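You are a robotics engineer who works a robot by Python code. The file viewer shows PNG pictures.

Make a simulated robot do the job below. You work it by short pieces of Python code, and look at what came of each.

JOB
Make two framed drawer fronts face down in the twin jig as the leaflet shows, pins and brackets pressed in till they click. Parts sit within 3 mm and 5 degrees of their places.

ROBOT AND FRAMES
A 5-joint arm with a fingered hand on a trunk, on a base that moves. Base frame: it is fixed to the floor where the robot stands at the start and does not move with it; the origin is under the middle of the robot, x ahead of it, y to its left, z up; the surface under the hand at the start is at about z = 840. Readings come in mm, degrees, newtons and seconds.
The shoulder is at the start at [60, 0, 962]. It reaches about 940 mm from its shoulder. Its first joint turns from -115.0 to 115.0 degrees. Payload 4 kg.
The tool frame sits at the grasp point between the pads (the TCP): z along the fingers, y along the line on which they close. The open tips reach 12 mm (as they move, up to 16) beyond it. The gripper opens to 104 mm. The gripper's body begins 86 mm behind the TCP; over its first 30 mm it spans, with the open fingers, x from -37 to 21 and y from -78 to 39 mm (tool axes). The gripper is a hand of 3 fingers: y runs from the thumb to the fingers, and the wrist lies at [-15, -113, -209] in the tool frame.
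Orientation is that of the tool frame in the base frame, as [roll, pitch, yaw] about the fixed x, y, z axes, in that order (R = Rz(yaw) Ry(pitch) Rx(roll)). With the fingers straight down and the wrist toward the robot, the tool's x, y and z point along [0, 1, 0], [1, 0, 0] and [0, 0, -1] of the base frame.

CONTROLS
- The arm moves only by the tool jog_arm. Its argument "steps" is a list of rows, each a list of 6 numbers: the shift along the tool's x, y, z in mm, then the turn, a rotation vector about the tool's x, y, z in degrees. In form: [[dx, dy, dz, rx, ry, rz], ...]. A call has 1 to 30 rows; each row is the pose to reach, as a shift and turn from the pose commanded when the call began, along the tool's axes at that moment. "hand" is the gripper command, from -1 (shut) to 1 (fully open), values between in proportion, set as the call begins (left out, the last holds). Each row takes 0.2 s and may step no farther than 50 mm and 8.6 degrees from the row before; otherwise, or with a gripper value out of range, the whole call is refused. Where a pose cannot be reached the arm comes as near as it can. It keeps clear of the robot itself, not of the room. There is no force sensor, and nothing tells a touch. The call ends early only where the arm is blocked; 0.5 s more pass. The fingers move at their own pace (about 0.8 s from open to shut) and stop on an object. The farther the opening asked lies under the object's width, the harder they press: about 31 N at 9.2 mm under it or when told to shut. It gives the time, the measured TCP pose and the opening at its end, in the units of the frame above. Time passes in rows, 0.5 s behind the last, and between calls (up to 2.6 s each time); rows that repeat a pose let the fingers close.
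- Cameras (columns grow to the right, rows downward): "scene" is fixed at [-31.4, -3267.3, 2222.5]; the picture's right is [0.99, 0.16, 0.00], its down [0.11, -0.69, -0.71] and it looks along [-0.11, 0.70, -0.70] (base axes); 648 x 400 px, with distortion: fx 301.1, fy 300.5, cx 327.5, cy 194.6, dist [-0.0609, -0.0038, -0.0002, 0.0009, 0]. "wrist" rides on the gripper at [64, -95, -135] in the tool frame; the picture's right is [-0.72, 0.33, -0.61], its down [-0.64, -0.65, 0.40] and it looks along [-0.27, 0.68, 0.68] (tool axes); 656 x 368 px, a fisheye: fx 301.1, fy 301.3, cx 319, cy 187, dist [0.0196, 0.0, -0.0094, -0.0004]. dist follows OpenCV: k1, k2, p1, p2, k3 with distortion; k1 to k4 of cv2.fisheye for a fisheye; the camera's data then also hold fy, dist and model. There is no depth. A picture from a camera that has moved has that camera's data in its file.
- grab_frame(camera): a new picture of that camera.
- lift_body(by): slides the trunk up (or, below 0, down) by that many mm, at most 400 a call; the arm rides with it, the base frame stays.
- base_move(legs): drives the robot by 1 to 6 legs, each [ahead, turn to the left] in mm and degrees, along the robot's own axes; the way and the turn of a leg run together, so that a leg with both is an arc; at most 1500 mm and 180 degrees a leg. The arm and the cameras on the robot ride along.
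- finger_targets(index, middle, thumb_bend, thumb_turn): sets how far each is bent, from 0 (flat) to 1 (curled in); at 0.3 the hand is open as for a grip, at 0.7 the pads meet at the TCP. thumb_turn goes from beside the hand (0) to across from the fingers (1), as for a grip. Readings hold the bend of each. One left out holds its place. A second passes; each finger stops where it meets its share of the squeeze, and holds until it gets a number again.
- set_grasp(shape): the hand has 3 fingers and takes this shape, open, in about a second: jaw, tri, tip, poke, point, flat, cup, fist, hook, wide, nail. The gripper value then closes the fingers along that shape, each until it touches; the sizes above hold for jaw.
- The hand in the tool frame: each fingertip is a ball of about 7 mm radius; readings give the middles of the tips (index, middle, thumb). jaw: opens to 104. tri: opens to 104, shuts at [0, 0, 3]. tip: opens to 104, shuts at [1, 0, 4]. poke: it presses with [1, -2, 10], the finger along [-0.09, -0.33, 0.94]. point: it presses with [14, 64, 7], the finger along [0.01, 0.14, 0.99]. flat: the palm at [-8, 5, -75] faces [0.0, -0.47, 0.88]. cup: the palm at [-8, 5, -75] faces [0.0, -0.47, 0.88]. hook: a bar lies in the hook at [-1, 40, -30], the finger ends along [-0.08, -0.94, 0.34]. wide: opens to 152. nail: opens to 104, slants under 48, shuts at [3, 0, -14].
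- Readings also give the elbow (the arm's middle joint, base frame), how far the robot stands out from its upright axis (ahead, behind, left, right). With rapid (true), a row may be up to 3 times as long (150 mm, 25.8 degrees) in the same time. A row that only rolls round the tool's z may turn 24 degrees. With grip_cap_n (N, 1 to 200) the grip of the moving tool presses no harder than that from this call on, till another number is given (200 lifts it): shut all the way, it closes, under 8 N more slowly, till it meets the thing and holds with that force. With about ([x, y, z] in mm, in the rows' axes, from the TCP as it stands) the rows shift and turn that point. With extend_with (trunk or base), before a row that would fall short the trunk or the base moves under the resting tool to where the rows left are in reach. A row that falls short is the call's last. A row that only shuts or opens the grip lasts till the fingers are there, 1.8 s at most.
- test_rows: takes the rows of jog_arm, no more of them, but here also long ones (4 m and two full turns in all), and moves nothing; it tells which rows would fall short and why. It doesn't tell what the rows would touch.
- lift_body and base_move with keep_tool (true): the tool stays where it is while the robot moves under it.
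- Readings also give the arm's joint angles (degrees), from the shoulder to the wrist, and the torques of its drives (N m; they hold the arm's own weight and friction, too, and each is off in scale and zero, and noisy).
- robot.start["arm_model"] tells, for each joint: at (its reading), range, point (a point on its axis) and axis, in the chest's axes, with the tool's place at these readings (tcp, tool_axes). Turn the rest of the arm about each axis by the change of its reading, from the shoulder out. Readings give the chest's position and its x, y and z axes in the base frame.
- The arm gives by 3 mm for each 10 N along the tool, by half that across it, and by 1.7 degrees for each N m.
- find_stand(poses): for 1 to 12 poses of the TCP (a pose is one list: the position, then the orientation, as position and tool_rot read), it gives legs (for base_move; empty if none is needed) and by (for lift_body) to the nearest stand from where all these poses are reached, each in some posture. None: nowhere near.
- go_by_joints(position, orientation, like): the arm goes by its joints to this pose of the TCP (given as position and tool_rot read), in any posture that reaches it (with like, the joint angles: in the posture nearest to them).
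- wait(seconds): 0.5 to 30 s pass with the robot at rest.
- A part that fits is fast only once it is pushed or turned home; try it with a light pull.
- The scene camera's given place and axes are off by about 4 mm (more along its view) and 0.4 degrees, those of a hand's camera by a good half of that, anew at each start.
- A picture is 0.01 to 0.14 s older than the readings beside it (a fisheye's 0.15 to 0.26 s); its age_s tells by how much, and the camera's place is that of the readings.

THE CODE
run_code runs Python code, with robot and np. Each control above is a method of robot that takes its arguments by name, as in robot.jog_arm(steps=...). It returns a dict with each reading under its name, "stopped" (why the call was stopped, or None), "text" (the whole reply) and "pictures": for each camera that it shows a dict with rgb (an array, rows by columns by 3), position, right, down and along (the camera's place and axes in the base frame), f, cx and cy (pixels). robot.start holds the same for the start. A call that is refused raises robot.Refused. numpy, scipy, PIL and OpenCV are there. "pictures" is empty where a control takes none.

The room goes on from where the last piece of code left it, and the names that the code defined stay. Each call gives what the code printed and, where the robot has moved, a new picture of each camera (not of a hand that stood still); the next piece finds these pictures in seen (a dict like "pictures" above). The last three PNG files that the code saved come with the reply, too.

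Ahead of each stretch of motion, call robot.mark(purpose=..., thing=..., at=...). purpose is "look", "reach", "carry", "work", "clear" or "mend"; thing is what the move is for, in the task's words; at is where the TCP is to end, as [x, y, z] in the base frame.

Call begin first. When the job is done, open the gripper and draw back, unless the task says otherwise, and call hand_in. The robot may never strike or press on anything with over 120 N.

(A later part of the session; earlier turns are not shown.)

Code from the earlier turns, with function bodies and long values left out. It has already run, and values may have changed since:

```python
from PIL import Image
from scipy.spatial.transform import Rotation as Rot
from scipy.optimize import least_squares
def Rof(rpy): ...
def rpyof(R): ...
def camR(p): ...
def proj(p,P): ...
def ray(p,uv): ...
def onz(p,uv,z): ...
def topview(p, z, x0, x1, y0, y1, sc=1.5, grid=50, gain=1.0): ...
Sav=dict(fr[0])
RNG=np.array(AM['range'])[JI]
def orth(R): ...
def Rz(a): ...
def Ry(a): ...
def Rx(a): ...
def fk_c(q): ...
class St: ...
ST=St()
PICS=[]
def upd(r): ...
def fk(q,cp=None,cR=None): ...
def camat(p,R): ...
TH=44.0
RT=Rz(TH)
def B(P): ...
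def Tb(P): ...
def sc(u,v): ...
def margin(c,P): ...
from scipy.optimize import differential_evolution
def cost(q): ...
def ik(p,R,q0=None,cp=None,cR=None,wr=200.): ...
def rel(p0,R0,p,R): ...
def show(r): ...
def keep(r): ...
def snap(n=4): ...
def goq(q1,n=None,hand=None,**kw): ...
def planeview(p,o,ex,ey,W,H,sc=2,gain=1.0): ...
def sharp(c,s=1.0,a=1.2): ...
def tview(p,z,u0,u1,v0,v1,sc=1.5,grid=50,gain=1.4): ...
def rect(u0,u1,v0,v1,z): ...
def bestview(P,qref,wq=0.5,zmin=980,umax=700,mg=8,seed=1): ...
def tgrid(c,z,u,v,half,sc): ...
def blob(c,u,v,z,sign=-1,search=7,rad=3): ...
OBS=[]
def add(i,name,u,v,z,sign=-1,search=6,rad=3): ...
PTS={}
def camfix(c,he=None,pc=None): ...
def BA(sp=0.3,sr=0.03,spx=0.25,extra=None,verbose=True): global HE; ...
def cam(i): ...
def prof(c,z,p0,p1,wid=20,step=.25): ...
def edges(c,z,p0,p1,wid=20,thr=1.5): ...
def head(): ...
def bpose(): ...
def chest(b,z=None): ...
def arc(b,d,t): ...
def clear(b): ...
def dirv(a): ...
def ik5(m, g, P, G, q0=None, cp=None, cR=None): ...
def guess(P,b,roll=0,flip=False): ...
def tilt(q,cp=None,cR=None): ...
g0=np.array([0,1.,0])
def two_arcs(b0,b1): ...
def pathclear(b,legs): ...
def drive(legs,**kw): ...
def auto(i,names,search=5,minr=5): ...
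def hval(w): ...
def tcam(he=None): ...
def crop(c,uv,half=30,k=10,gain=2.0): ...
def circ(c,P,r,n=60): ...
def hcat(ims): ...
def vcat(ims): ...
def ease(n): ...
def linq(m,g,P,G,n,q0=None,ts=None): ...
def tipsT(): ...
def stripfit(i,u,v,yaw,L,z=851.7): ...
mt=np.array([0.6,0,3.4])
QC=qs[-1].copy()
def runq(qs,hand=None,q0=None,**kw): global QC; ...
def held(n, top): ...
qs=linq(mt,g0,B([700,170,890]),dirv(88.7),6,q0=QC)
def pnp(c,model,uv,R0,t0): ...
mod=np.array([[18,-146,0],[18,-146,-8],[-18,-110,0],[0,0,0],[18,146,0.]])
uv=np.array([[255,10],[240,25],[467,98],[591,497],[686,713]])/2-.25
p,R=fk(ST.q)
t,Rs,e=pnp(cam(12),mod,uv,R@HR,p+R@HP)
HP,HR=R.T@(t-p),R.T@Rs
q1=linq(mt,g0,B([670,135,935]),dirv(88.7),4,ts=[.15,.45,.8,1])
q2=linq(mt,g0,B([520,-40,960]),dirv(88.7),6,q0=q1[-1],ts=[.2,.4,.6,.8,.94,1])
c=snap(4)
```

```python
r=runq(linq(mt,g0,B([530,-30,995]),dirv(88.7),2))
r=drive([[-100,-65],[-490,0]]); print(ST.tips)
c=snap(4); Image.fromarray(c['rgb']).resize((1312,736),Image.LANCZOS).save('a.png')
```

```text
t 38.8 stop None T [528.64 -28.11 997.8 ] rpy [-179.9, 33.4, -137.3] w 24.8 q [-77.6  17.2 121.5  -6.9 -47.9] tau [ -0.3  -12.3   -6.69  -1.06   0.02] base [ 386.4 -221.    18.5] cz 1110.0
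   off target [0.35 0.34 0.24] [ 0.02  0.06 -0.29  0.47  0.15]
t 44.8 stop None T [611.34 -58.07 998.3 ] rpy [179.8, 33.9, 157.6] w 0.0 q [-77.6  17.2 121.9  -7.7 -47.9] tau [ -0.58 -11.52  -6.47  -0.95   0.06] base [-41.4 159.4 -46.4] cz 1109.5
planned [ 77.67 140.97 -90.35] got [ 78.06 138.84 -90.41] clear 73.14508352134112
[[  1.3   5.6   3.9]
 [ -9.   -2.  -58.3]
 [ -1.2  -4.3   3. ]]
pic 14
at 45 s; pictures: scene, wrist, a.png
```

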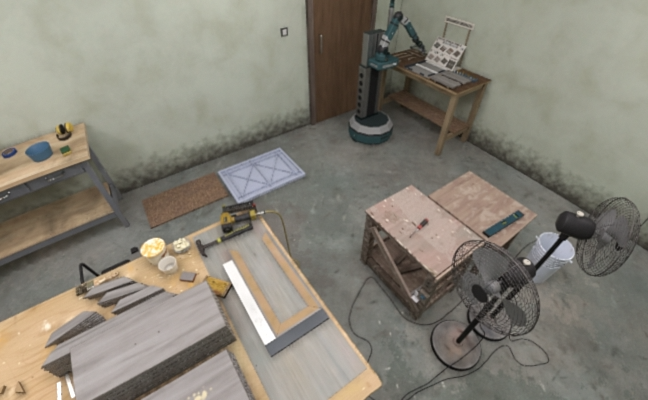

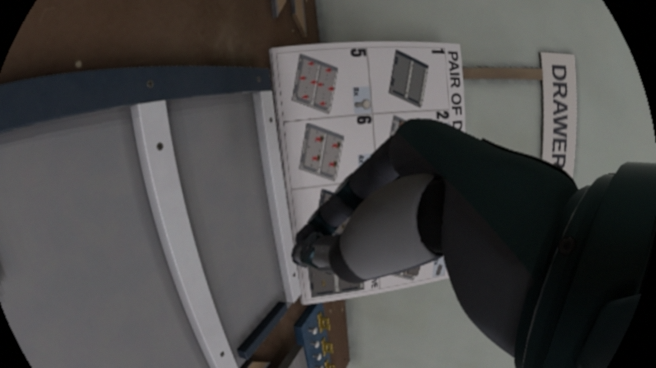

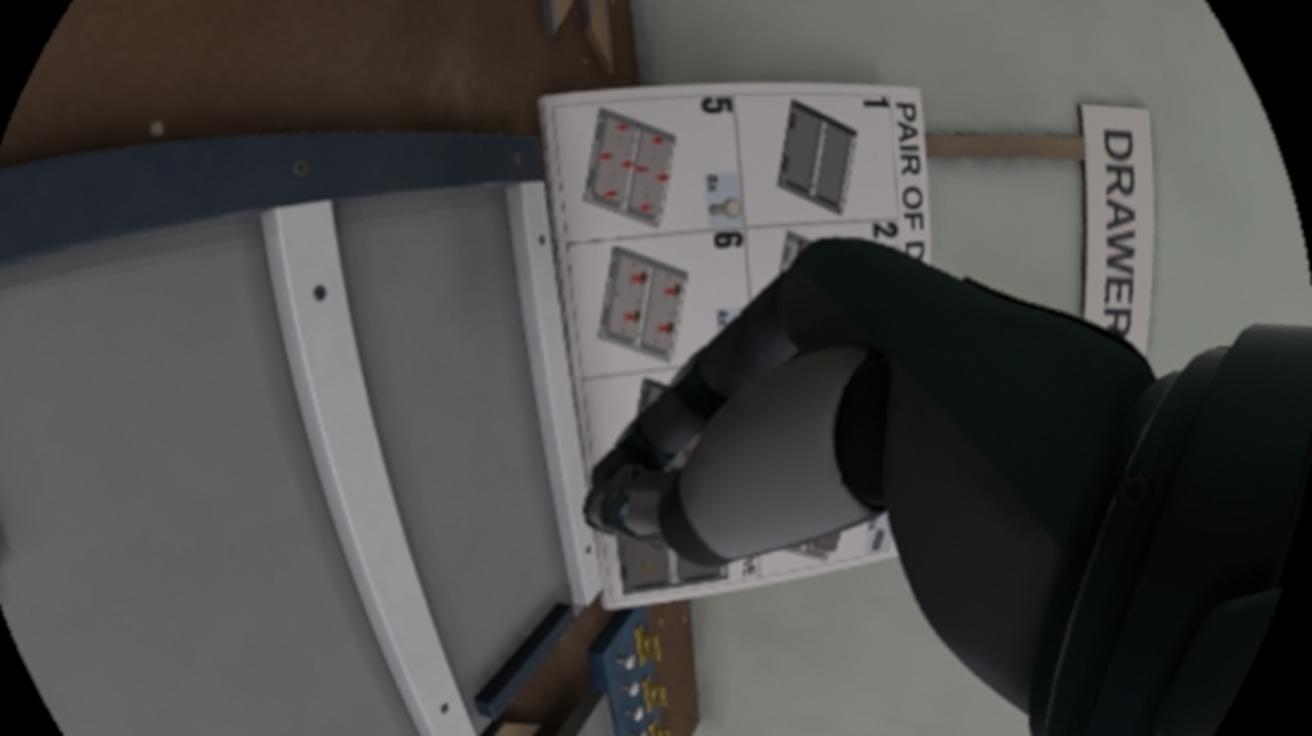

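```python
def sceneavg(n=10):
    fr=[robot.grab_frame(camera='scene')['pictures']['scene'] for i in range(n)]
    S=dict(fr[0]); S['rgb']=np.mean([f['rgb'].astype(float) for f in fr],0).astype(np.uint8); return S
S2v=sceneavg()
hcat([Image.fromarray(S['rgb']).crop((400,50,500,100)).resize((700,350),Image.LANCZOS) for S in (Sav,S2v)]).save('a.png')
Image.fromarray(S2v['rgb']).crop((340,40,520,190)).resize((1260,1050),Image.LANCZOS).save('b.png')
tview(cam(14),870,450,950,-720,100,1.6,gain=2).save('c.png')
```

```text
at 45 s; pictures: a.png, b.png, c.png
```

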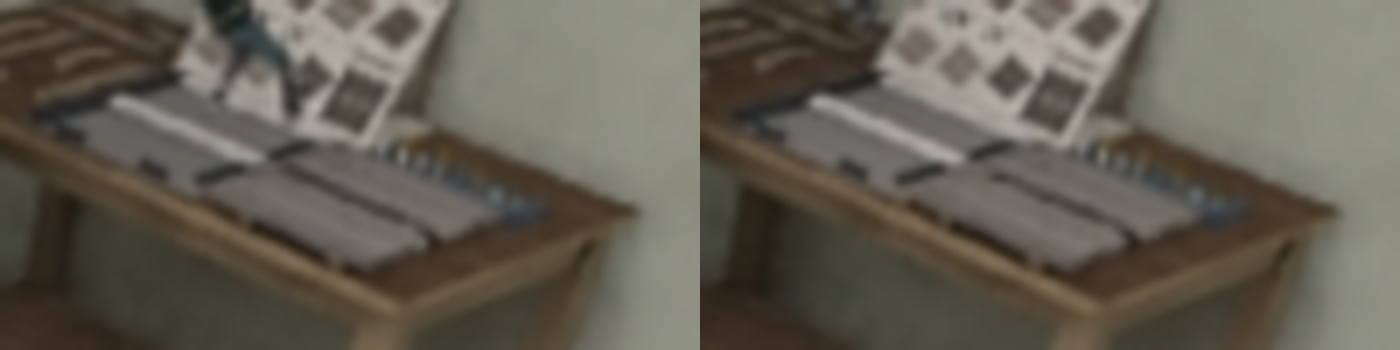

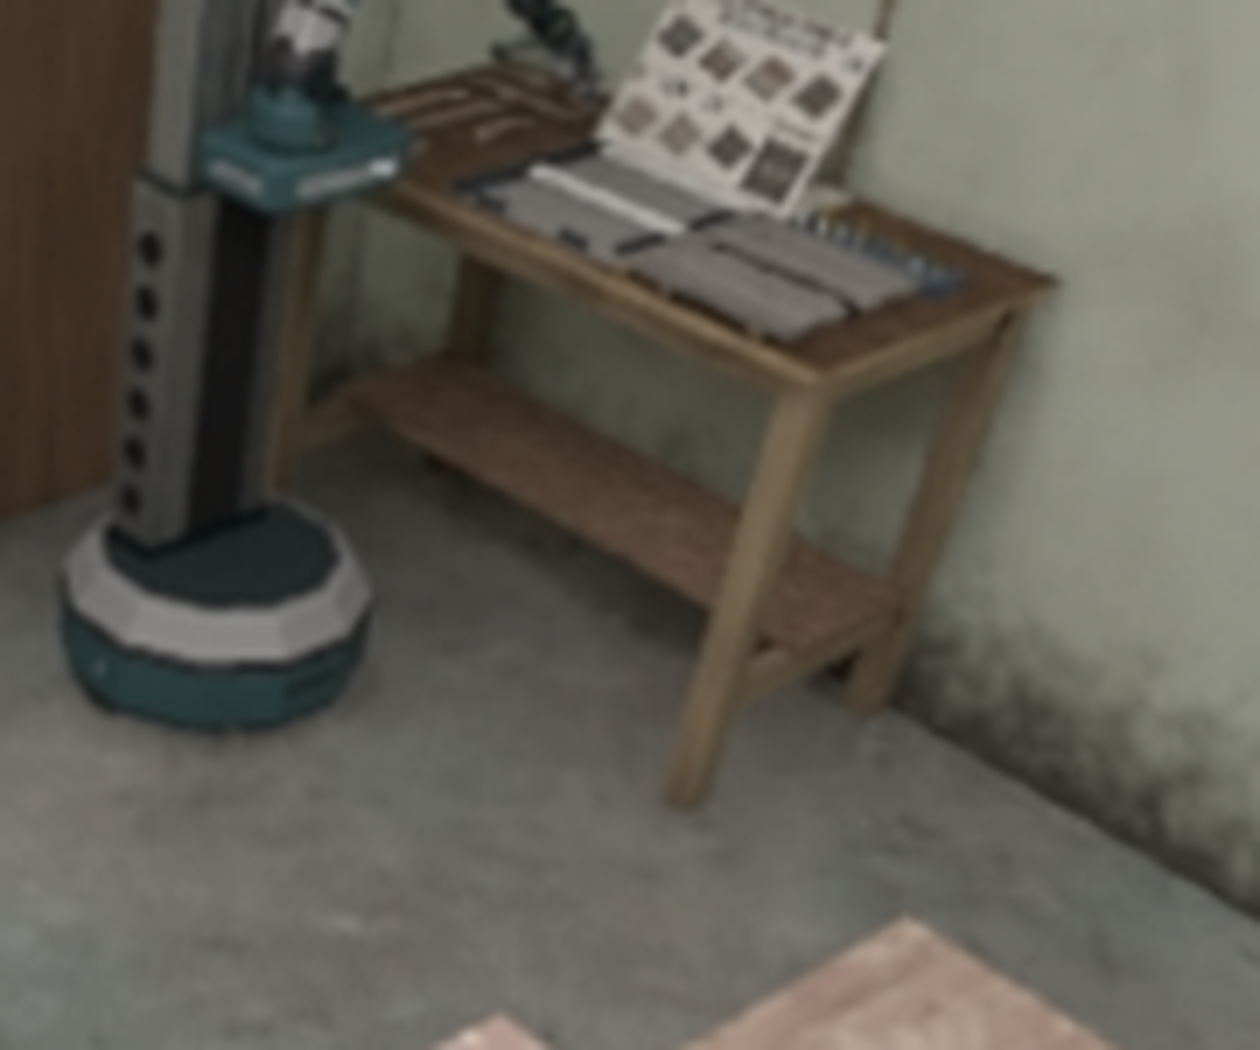

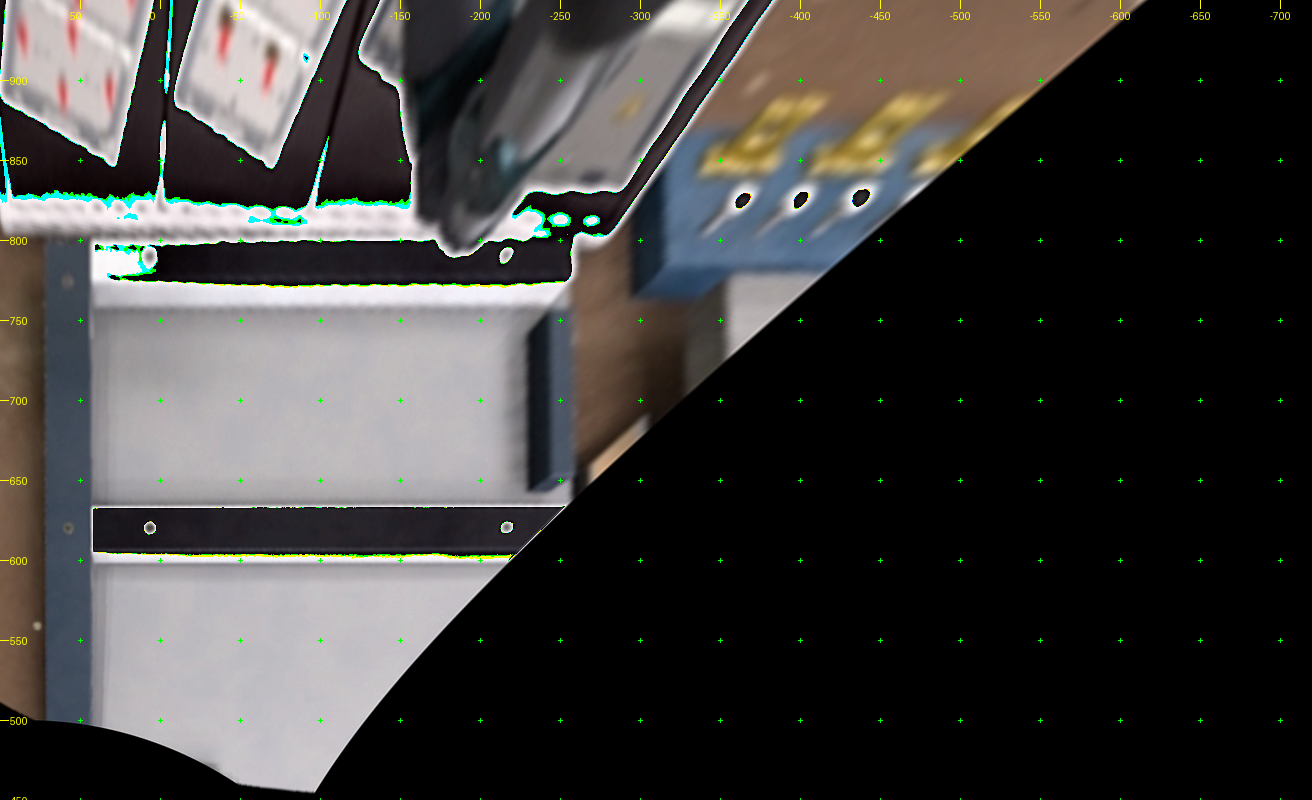

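```python
def tview(p,z,u0,u1,v0,v1,sc=1.5,grid=50,gain=1.5):
    q=dict(p)
    for k in('position','right','down','along'): q[k]=Tb(p[k])
    return topview(q,z,u0,u1,v0,v1,sc,grid,float(gain))
def goq(q1,n=None,hand=None,**kw):
    q0=ST.q.copy(); p0,R0=fk(q0); p1,R1=fk(q1)
    if n is None:
        n=max(2,int(np.ceil(1.6*max(np.linalg.norm(p1-p0)/45,np.degrees(Rot.from_matrix(R0.T@R1).magnitude())/8))))
    return runq([q0+(q1-q0)*t for t in ease(n)],hand=hand,**kw)
def bestview(P,qref,wq=0.5,zmin=980,umax=700,mg=8,seed=1):
    def cost(q):
        p,R=fk(q); c=camat(p,R); m=margin(c,P); t=Tb(p)
        d=np.linalg.norm(P-c['position'],axis=1); h=c['position'][2]-P[:,2]
        return (d*np.sqrt(d/np.maximum(h,1))).mean()+8*np.maximum(0,mg-m).sum()+3*max(0,zmin-p[2])+3*max(0,t[0]-umax)+wq*np.abs(q-qref).sum()
    res=differential_evolution(cost,[(-110,110),(-15,80),(20,140),(-60,110),(-90,90)],seed=seed,maxiter=80,tol=1e-3)
    q=res.x; p,R=fk(q); c=camat(p,R); print(q,res.fun,Tb(p),rpyof(R),Tb(c['position']),margin(c,P)); return q
qv=bestview(rect(440,760,-580,-250,875),ST.q,wq=1.0)
robot.mark(purpose='mend',thing='fallen long strip',at=[float(x) for x in fk(qv)[0]])
r=goq(qv,hand=hval(70))
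c=snap(6); Image.fromarray(c['rgb']).resize((1312,736),Image.LANCZOS).save('a.png')
tview(cam(len(PICS)-1),880,380,950,-720,-150,1.9).save('b.png')
```

```text
[-46.96  21.03 106.61   4.24 -47.55] 570.7293933864655 [ 511.05 -353.67 1042.79] [-179.95   33.34  126.68] [ 432.61 -216.08 1122.5 ] [ 8.   52.   10.   25.98 97.56 70.    8.39 76.4   8.  ]
t 47.6 stop None T [ 513.97 -354.68 1044.3 ] rpy [-179.8, 33.2, 126.8] w 68.6 q [-47.1  21.1 106.3   4.7 -47.4] tau [ -0.3  -12.99  -7.62  -0.85   0.03] base [-41.3 159.3 -46.4] cz 1109.5
   off target [1.44 0.82 0.54] [-0.14  0.07 -0.31  0.46  0.15]
pic 15
at 48 s; pictures: scene, wrist, a.png, b.png
```

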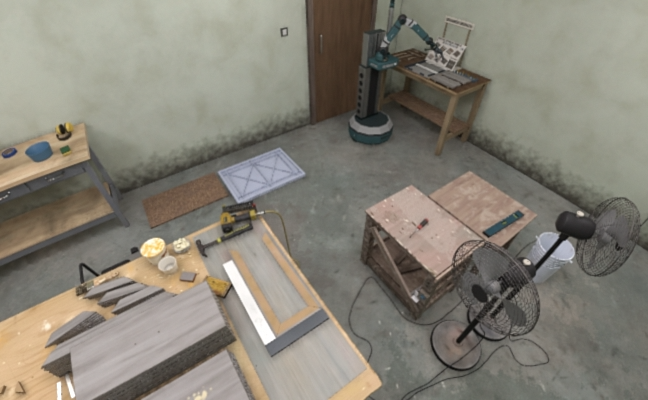

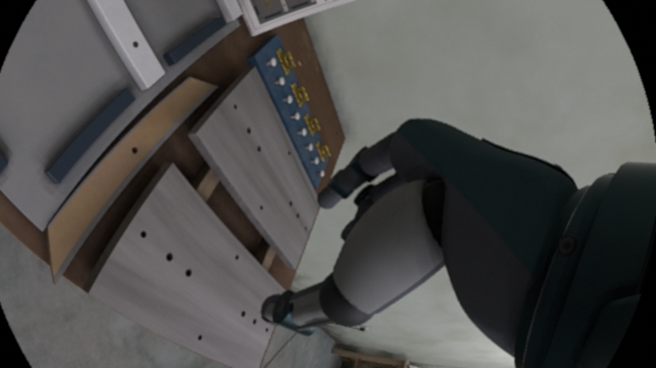

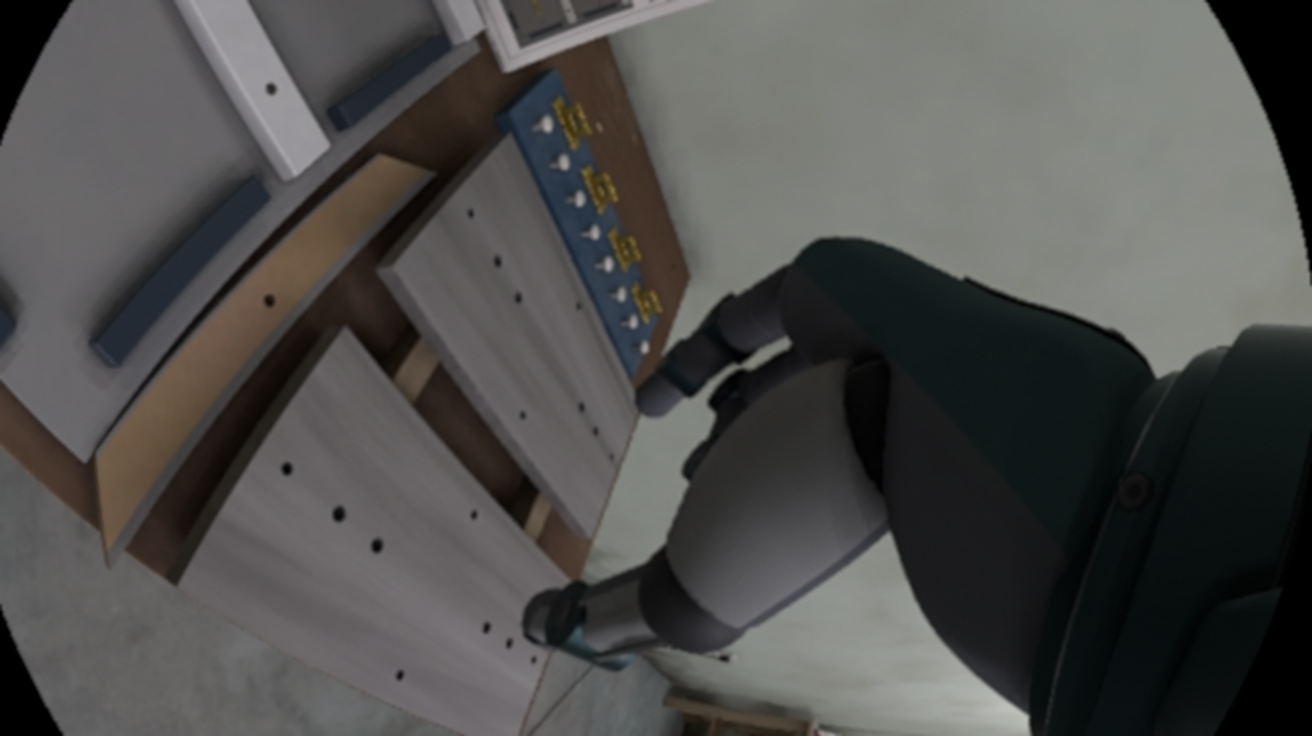

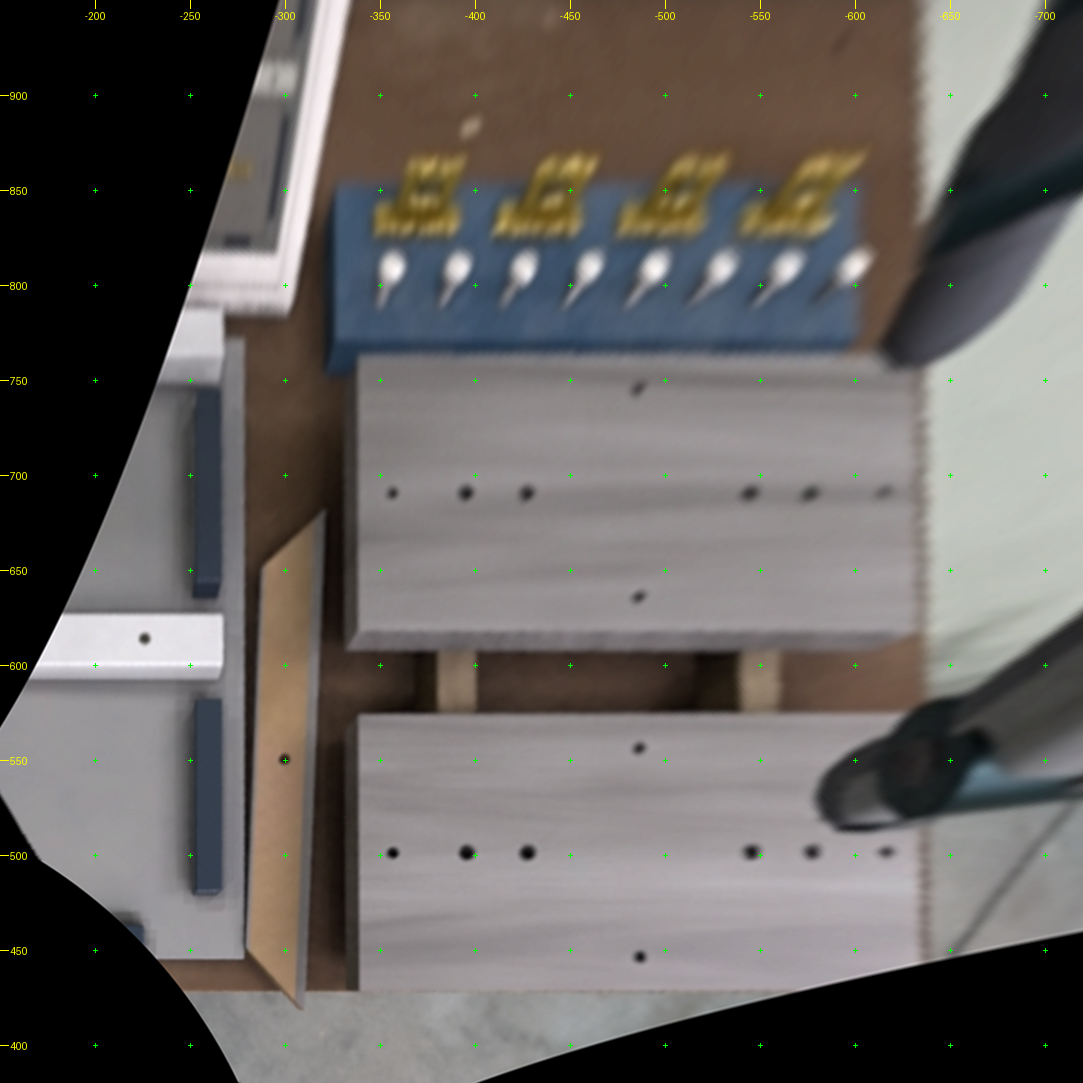

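```python
auto(14,['mL','mR','fL','fR','sp8'],search=5)
for n,(u,v) in dict(pnb1=(501,-395),pnb2=(501,-427),pnb3=(502,-545),pnF=(556,-486),pnN=(446,-487)).items():
    add(15,n,u,v,880); PTS[n]=OBS[-1][3]
auto(15,['mR','pfL','pfb1','pfb2','pfb3','pfb4','pfR','pfF','pfN','pnL'],search=5)
auto(0,['pnb1','pnb2','pnb3','pnF','pnN'],search=5)
BA(sp=0.6,sr=0.06)
r=upd(robot.set_grasp(shape='nail')); print(ST.w,ST.tips,r['bend'])
r=runq([ST.q],hand=hval(47)); print(ST.w,ST.tips,r['bend'])
c=snap(8); N47=c
crop(c,(320,250),85,7,2.2)[0].save('a.png')
tview(cam(15),850,380,780,-420,-220,3,grid=20).save('b.png')
```

```text
mL [ 1.26 -0.38] 43.5 | mR [-0.4   0.48] 34.7 | fL [ 4.95 -1.54] 24.1 | fR [ 5.44 -4.89] 21.8 | sp8 [-0.18  0.64] 15.9 | 
15 pnb1 [ 501.03 -394.89] 38.0
15 pnb2 [ 501.16 -426.7 ] 37.9
15 pnb3 [ 502.07 -543.73] 32.2
15 pnF [ 556.28 -484.96] 25.4
15 pnN [ 447.03 -485.57] 32.2
mR [ 0.35 -2.1 ] 45.6 | pfL [ 0.52 -2.9 ] 19.9 | pfb1 [ 0.68 -3.  ] 24.0 | pfb2 [ 0.37 -3.29] 21.8 | pfb3 [ 0.38 -3.99] 17.9 | pfb4 [-0.04 -4.52] 16.2 | pfR [ 0.73 -4.87] 9.7 | pfF [ 0.9  -3.77] 12.3 | pfN [-0.24 -3.42] 20.0 | pnL [-0.64 -1.87] 37.5 | 
pnb1 [0.48 1.4 ] 32.9 | pnb2 [0.47 1.62] 34.8 | pnb3 [0.26 1.67] 31.4 | pnF [0.41 1.7 ] 24.1 | pnN [0.44 1.43] 28.4 | 
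HE [ 0.06  1.01 -1.39  0.15 -0.06  0.04] sd [0.59 0.59 0.87 0.08 0.07 0.07] cost 34.94641977446575 98
0 [-0.23  0.1  -0.58  0.01  0.06  0.01] rms 0.05 max 0.15
2 [ 0.45 -0.13  0.33  0.   -0.03 -0.01] rms 0.07 max 0.13
3 [-0.45 -0.34  2.19 -0.   -0.14  0.04] rms 0.11 max 0.33
4 [-0.37 -0.35  0.28 -0.    0.01  0.04] rms 0.12 max 0.53
5 [ 0.78  0.04 -0.23 -0.06 -0.01 -0.07] rms 0.12 max 0.29
6 [ 0.12  0.71 -0.36  0.    0.01 -0.13] rms 0.17 max 0.52
8 [-0.92 -0.74  0.23  0.01  0.02  0.01] rms 0.1 max 0.17
14 [ 0.92 -0.02 -0.35 -0.02 -0.   -0.01] rms 0.08 max 0.13
15 [-0.19  0.86 -0.46  0.01  0.03  0.08] rms 0.06 max 0.17
pfL [ 691.5  -354.66  879.61] 1.4
pfb1 [ 691.84 -393.7   879.28] 1.4
pfb2 [ 691.75 -425.48  879.46] 1.4
pfb3 [ 692.04 -542.67  879.41] 1.6
pfb4 [ 692.02 -574.1   879.45] 1.8
pfR [ 692.27 -612.63  879.65] 1.8
pfF [ 746.3  -483.15  879.96] 1.7
pfN [ 637.21 -483.96  879.76] 1.5
pnL [ 502.24 -355.58  879.49] 1.5
mR [ 627.03 -225.18  862.42] 1.3
sp1 [ 510.58 -295.58  842.98] 1.7
fR [ 802.56 -224.39  862.26] 1.5
fL [802.75   5.86 861.53] 1.4
mL [626.54   5.47 861.67] 1.3
L1 [660.47 137.17 851.18] 1.2
sp2 [468.44 125.88 843.01] 1.5
sp3 [442.57 105.86 843.09] 1.5
L2 [688.19 322.85 850.94] 1.2
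L4 [884.75 306.33 851.08] 1.7
S1 [519.1  246.73 851.43] 1.6
S2 [734.1  237.07 851.17] 1.2
S3 [950.72 214.58 850.05] 1.7
sp5 [623.14 216.32 842.06] 1.2
sp6 [721.3  272.94 842.17] 1.6
sp7 [720.66 194.05 842.13] 1.2
sp8 [570.9   83.39 842.64] 1.4
sp9 [501.16 183.97 842.33] 1.6
pnb1 [ 502.3  -394.53  879.33] 1.8
pnb2 [ 502.2  -425.88  880.04] 1.9
pnb3 [ 502.98 -542.92  880.24] 2.2
pnF [ 557.3  -483.99  880.26] 2.0
pnN [ 447.95 -484.99  880.08] 2.1
90.5 [[  0.7  57.8   2.2]
 [ -9.4  -3.7 -48.6]
 [  0.5 -58.8   1.6]] [0.32, 0.93, 0.35, 0.98]
t 50.1 stop None T [ 513.12 -354.41 1043.7 ] rpy [-179.7, 33.2, 126.8] w 45.3 q [-47.   21.1 106.3   4.7 -47.5] tau [ -0.65 -13.4   -7.37  -0.93   0.06] base [-41.3 159.3 -46.4] cz 1109.4
   off target [0. 0. 0.] [0. 0. 0. 0. 0.]
45.3 [[  1.1  30.7 -14.8]
 [ -8.8  -3.8 -47.6]
 [  1.  -30.4 -15.2]] [0.61, 0.93, 0.39, 1.0]
pic 16
at 50 s; pictures: scene, wrist, a.png, b.png
```

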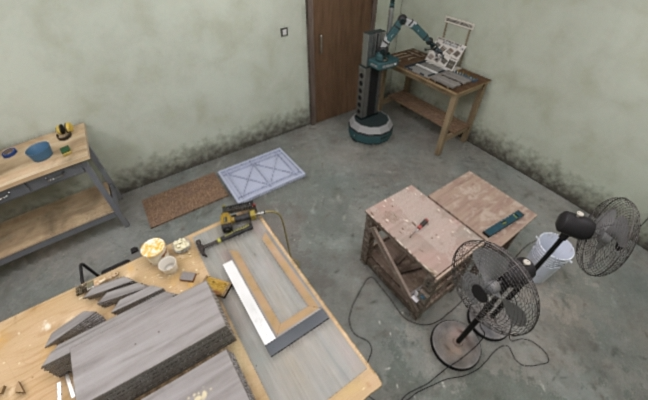

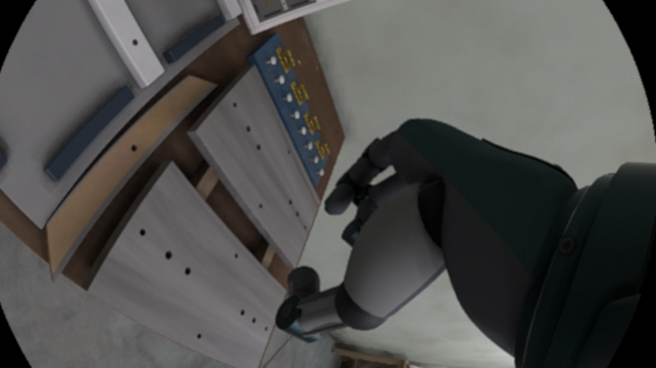

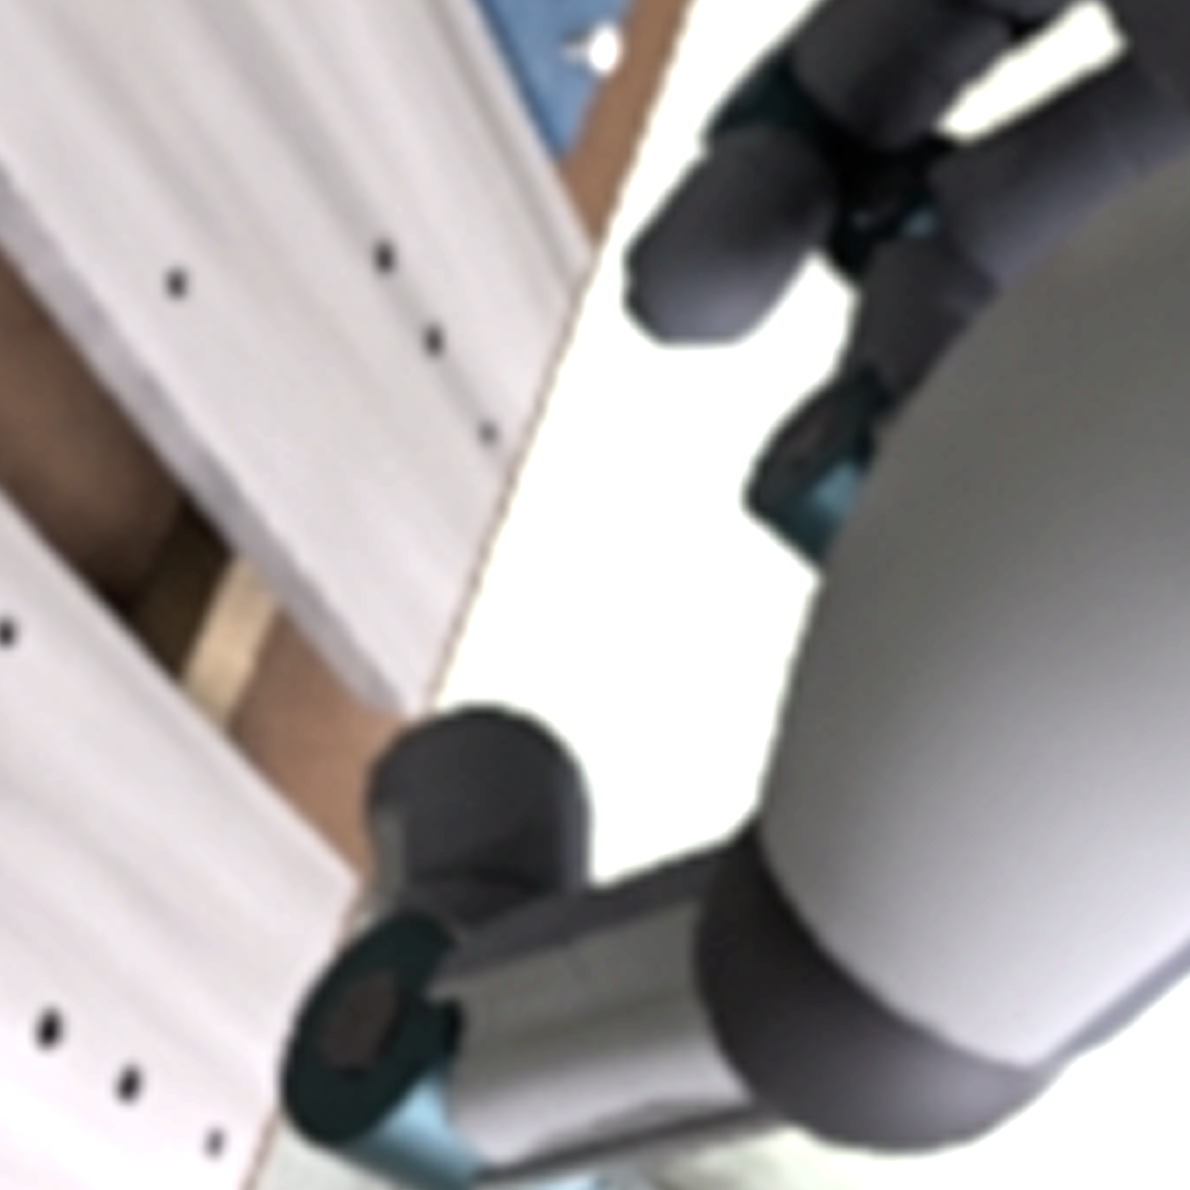

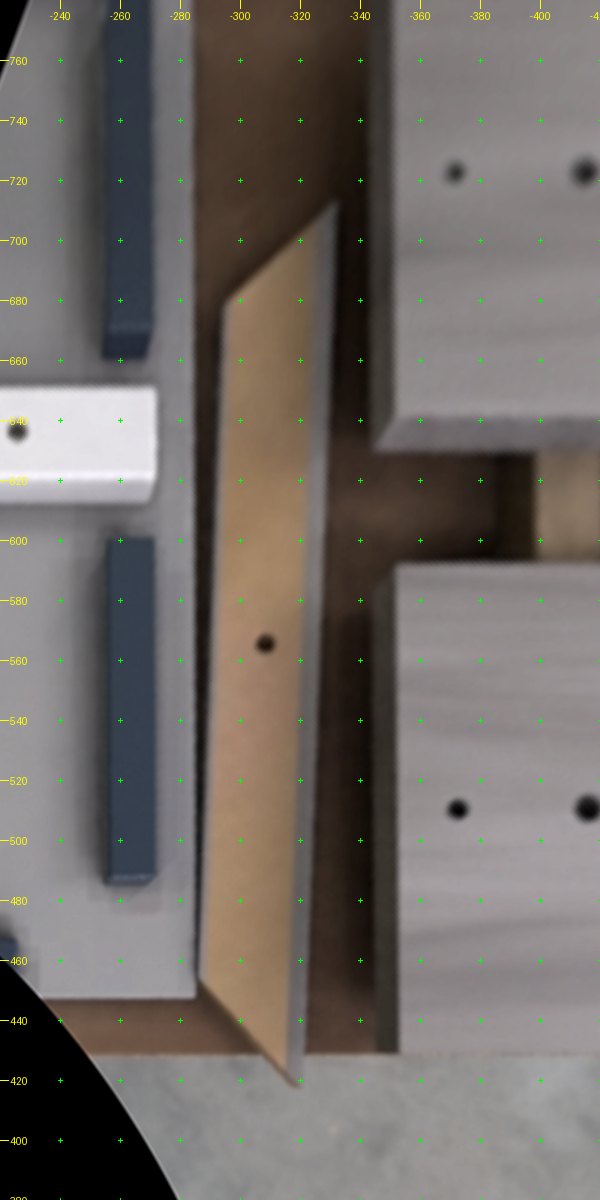

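```python
def Rtool(psi,lean=0,phi=0):
    # y along psi (table frame), z down; lean>0: fingers lower than thumb; phi>0: +x side lower
    R=Rz(TH+psi)@np.array([[0,1,0],[1,0,0],[0,0,-1.]])
    return R@Rx(lean)@Ry(-phi)
print(Rtool(0,20)[2],Rtool(0,0,20)[2])
def ikm(m,P,R,q0=None,cp=None,cR=None,w=200.):
    q0=ST.q if q0 is None else q0
    def f(q):
        pp,RR=fk(q,cp,cR); return np.r_[(pp+RR@m-P)*20,Rot.from_matrix(RR@R.T).as_rotvec()*w]
    r=least_squares(f,np.clip(q0,RNG[:,0]+.01,RNG[:,1]-.01),bounds=(RNG[:,0],RNG[:,1]))
    return r.x,np.linalg.norm(r.fun[:3])/20,np.degrees(r.fun[3:]/w)
def linm(m,P,R,n,q0=None,ts=None):
    q=ST.q.copy() if q0 is None else q0; p,R0=fk(q); P0=p+R0@m; w=Rot.from_matrix(R@R0.T).as_rotvec(); out=[]
    for t in (ease(n) if ts is None else ts):
        q,e,er=ikm(m,P0+(P-P0)*t,Rot.from_rotvec(w*t).as_matrix()@R0,q); assert e<.5,(e,q); out.append(q)
    return out
mf=np.array([-2.8,58.8,3.3])
Rd=Rtool(-43,22)
for u in (562,510,455):
    q,e,er=ikm(mf,B([u,-307,885]),Rd,guess(B([u,-307,0]),bpose())); print(q,e,er,Tb(fk(q)[0]+fk(q)[1]@np.array([0,-60,2])))
r=upd(robot.set_grasp(shape='jaw'))
robot.mark(purpose='mend',thing='fallen long strip',at=[float(x) for x in fk(ikm(mf,B([455,-307,855]),Rd)[0])[0]])
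q,e,er=ikm(mf,B([562,-307,895]),Rd); r=goq(q); print(tipsT())
c=snap(4); Image.fromarray(c['rgb']).resize((1312,736),Image.LANCZOS).save('a.png')
tview(cam(len(PICS)-1),851,380,780,-420,-220,3,grid=20).save('b.png')
```

```text
[ 0.   -0.34 -0.94] [-0.34  0.   -0.94]
[-50.86  39.38  91.05  34.59   3.3 ] 0.0006546693737287695 [0.85 0.07 0.23] [ 482.96 -231.01  930.84]
[-47.52  34.04 100.71  30.24   0.09] 1.6632318105562846e-05 [0.02 0.   0.01] [ 431.69 -230.18  930.71]
[-43.48  29.05 109.5   26.48  -3.82] 0.0008714951804461009 [-0.99  0.05 -0.27] [ 377.65 -229.26  930.78]
t 53.9 stop None T [ 525.98 -268.54  920.1 ] rpy [-158.3, -0.8, 91.3] w 101.6 q [-50.8  38.4  91.   35.3   3.2] tau [ -0.66 -16.81  -7.09  -0.46   0.08] base [-41.3 159.3 -46.4] cz 1109.4
   off target [ 0.2  -0.97 -0.38] [ 0.06 -0.03  0.15 -0.44 -0.1 ]
[[ 567.99 -299.96  895.28]
 [ 556.73 -313.52  895.19]
 [ 483.56 -232.03  941.28]]
pic 17
at 54 s; pictures: scene, wrist, a.png, b.png
```

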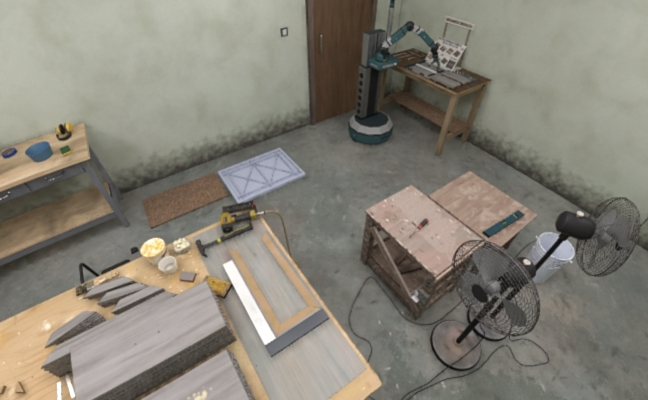

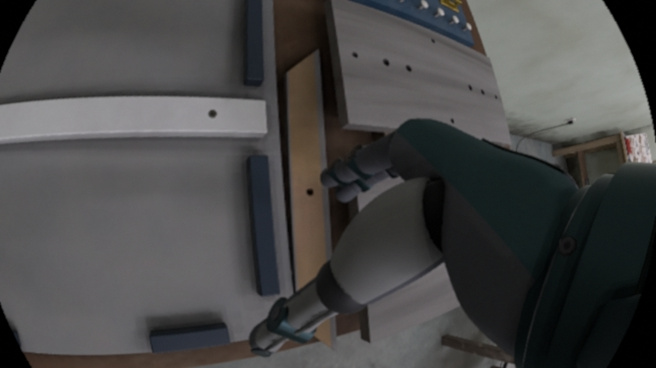

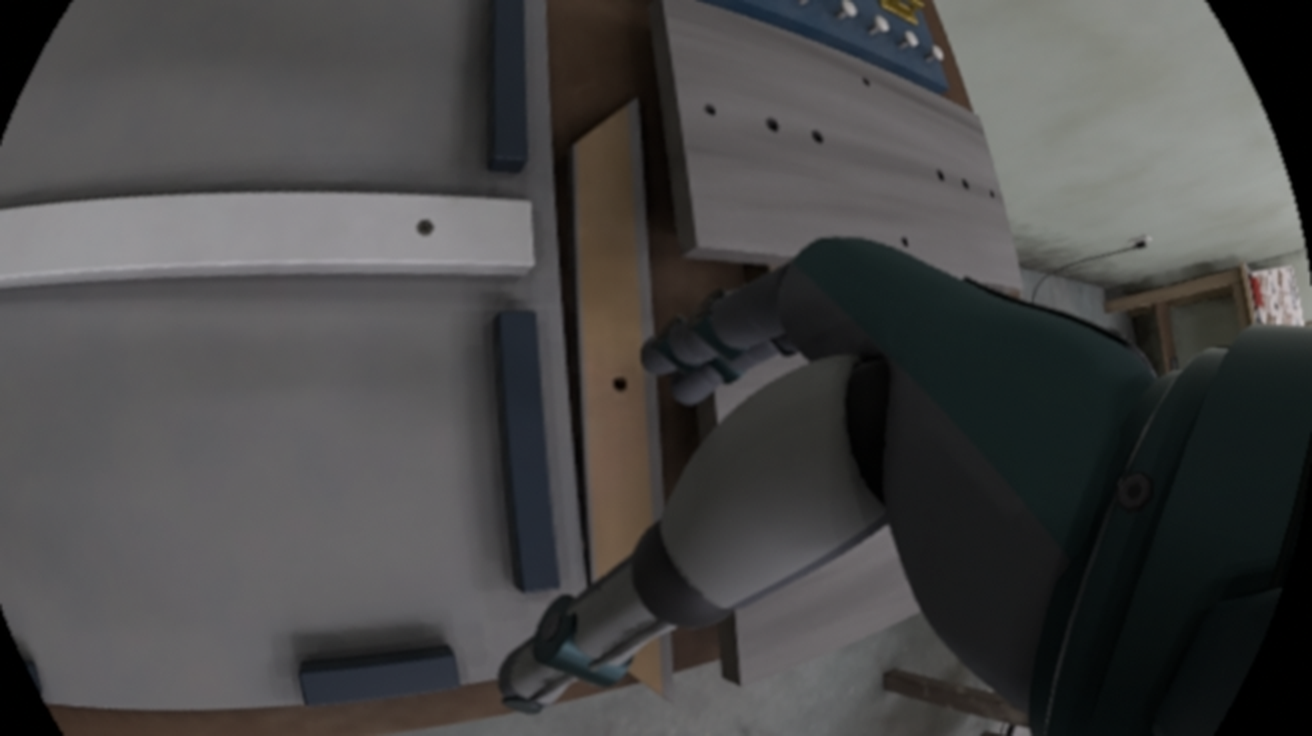

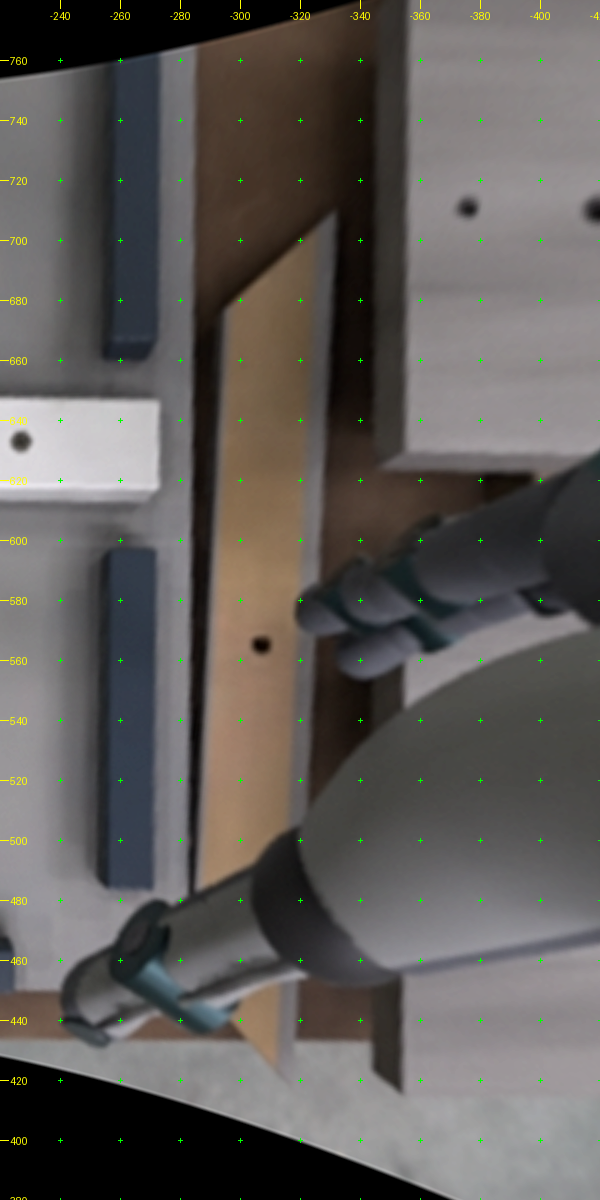

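```python
q1=linm(mf,B([566,-307,854.5]),Rd,4)
r=runq(q1); print(tipsT())
q2=linm(mf,B([459,-307,854.5]),Rd,10,q0=QC)
r=runq(q2,q0=QC); print(tipsT())
c=snap(4); Image.fromarray(c['rgb']).resize((1312,736),Image.LANCZOS).save('a.png')
tview(cam(len(PICS)-1),851,280,680,-420,-220,3,grid=20).save('b.png')
```

```text
t 55.2 stop None T [ 530.36 -268.32  882.7 ] rpy [-158.3, -0.9, 91.5] w 101.5 q [-51.1  42.6  90.7  31.4   3.4] tau [  0.   -14.23  -3.93   0.07   0.01] base [-41.3 159.3 -46.4] cz 1109.6
   off target [ 0.67 -0.5   2.08] [-0.01 -0.26  0.11 -0.17 -0.13]
[[ 572.18 -299.22  857.76]
 [ 560.09 -313.08  857.07]
 [ 487.58 -231.46  903.72]]
t 57.7 stop None T [ 425.31 -267.12  881.1 ] rpy [-158.4, 0.9, 91.0] w 100.4 q [-44.   32.8 109.3  22.6  -3.5] tau [  0.3  -12.09  -3.4    0.04  -0.02] base [-41.3 159.3 -46.4] cz 1109.5
   off target [1.84 0.75 1.78] [-0.22 -0.28  0.14 -0.21  0.02]
[[ 466.77 -298.16  856.5 ]
 [ 454.56 -311.94  856.39]
 [ 383.27 -228.29  902.28]]
pic 18
at 58 s; pictures: scene, wrist, a.png, b.png
```

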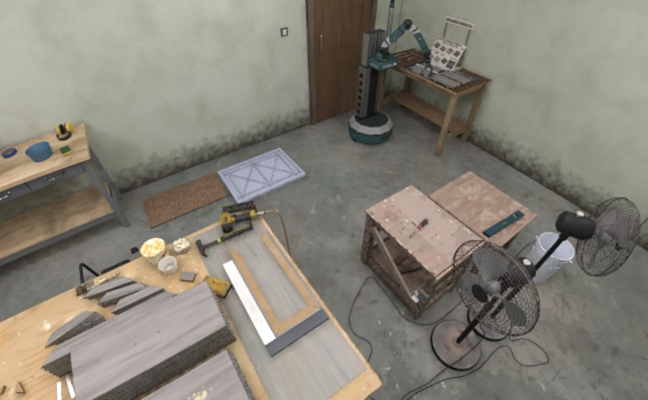

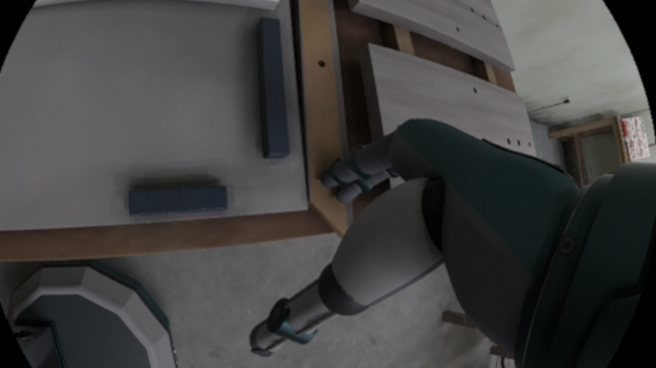

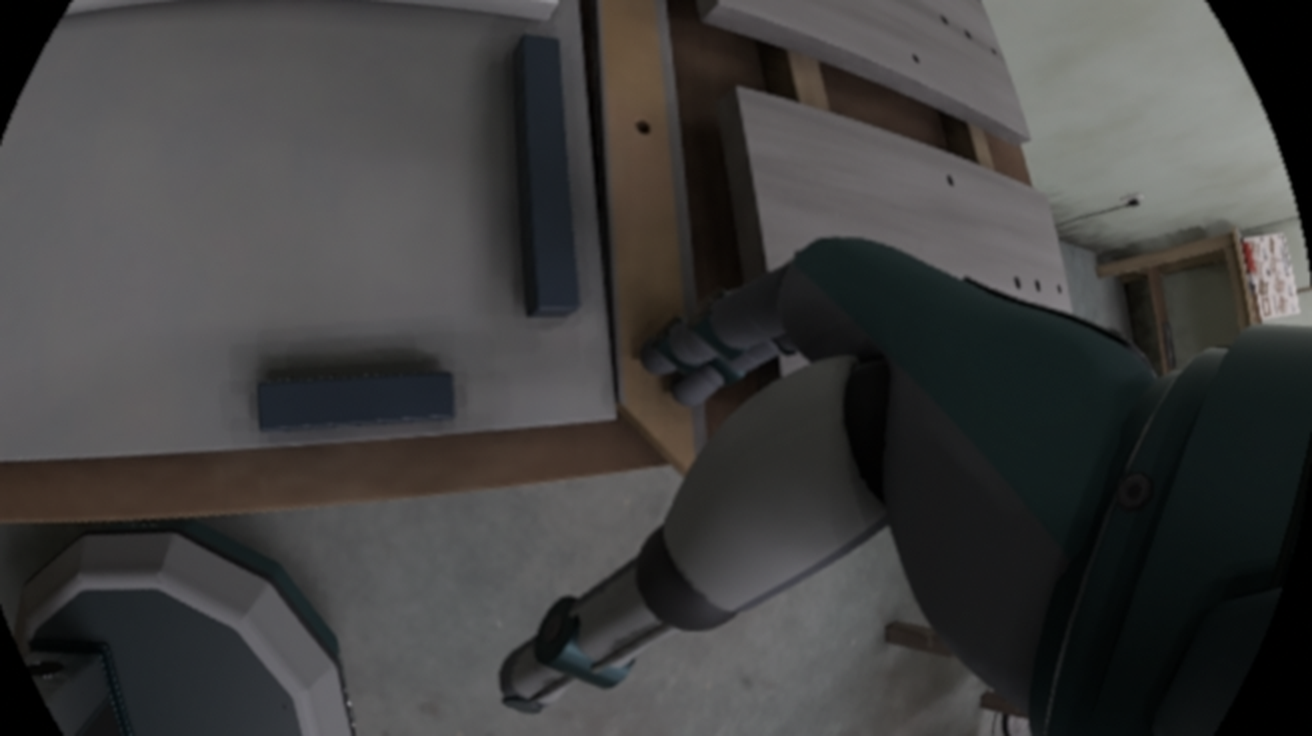

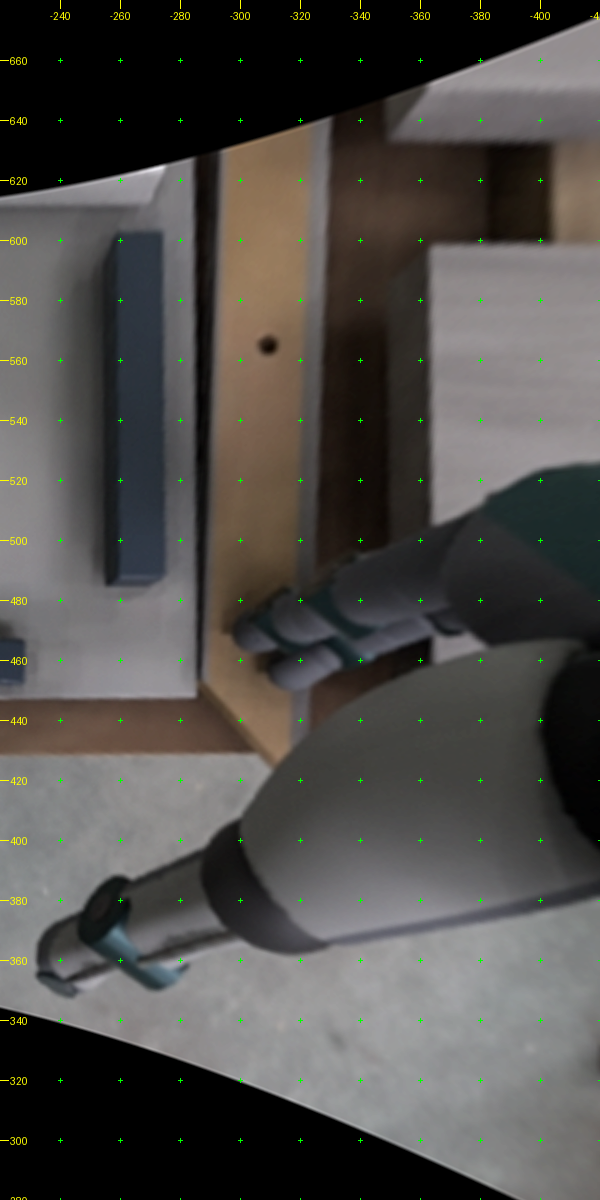

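```python
r=runq(linm(mf,B([470,-295,895]),Rd,3,q0=QC),q0=QC)
r=upd(robot.finger_targets(index=0.05,middle=0.05)); print(ST.tips,r['bend']); print(tipsT())
mf=ST.tips[:2].mean(0)
Rd=Rtool(-43,18)
q,e,er=ikm(mf,B([564,-308,880]),Rd); print(q,e,er); p,R=fk(q); print(Tb(p+ST.tips@R.T))
c=snap(4); Image.fromarray(c['rgb']).resize((1312,736),Image.LANCZOS).save('a.png')
```

```text
t 58.8 stop None T [ 434.48 -257.48  919.9 ] rpy [-157.8, 0.4, 91.0] w 101.1 q [-45.6  28.3 108.7  28.2  -1.9] tau [ -1.06 -14.43  -6.13  -0.45   0.08] base [-41.3 159.3 -46.4] cz 1109.4
   off target [0.48 0.42 0.06] [-0.08  0.09 -0.18  0.28 -0.06]
[[  8.5  65.5   0.3]
 [-10.5  89.   -6.7]
 [ -0.5 -60.6   0.7]] [0.25, 0.12, 0.34, 0.98]
[[ 483.68 -291.37  895.27]
 [ 488.56 -321.93  893.07]
 [ 392.27 -217.89  942.44]]
[-50.82  35.78 100.01  25.23   3.19] 0.0010526571262261114 [1.03 0.08 0.37]
[[ 561.41 -292.72  880.49]
 [ 566.59 -323.29  879.51]
 [ 466.54 -218.58  919.03]]
pic 19
at 60 s; pictures: scene, wrist, a.png
```

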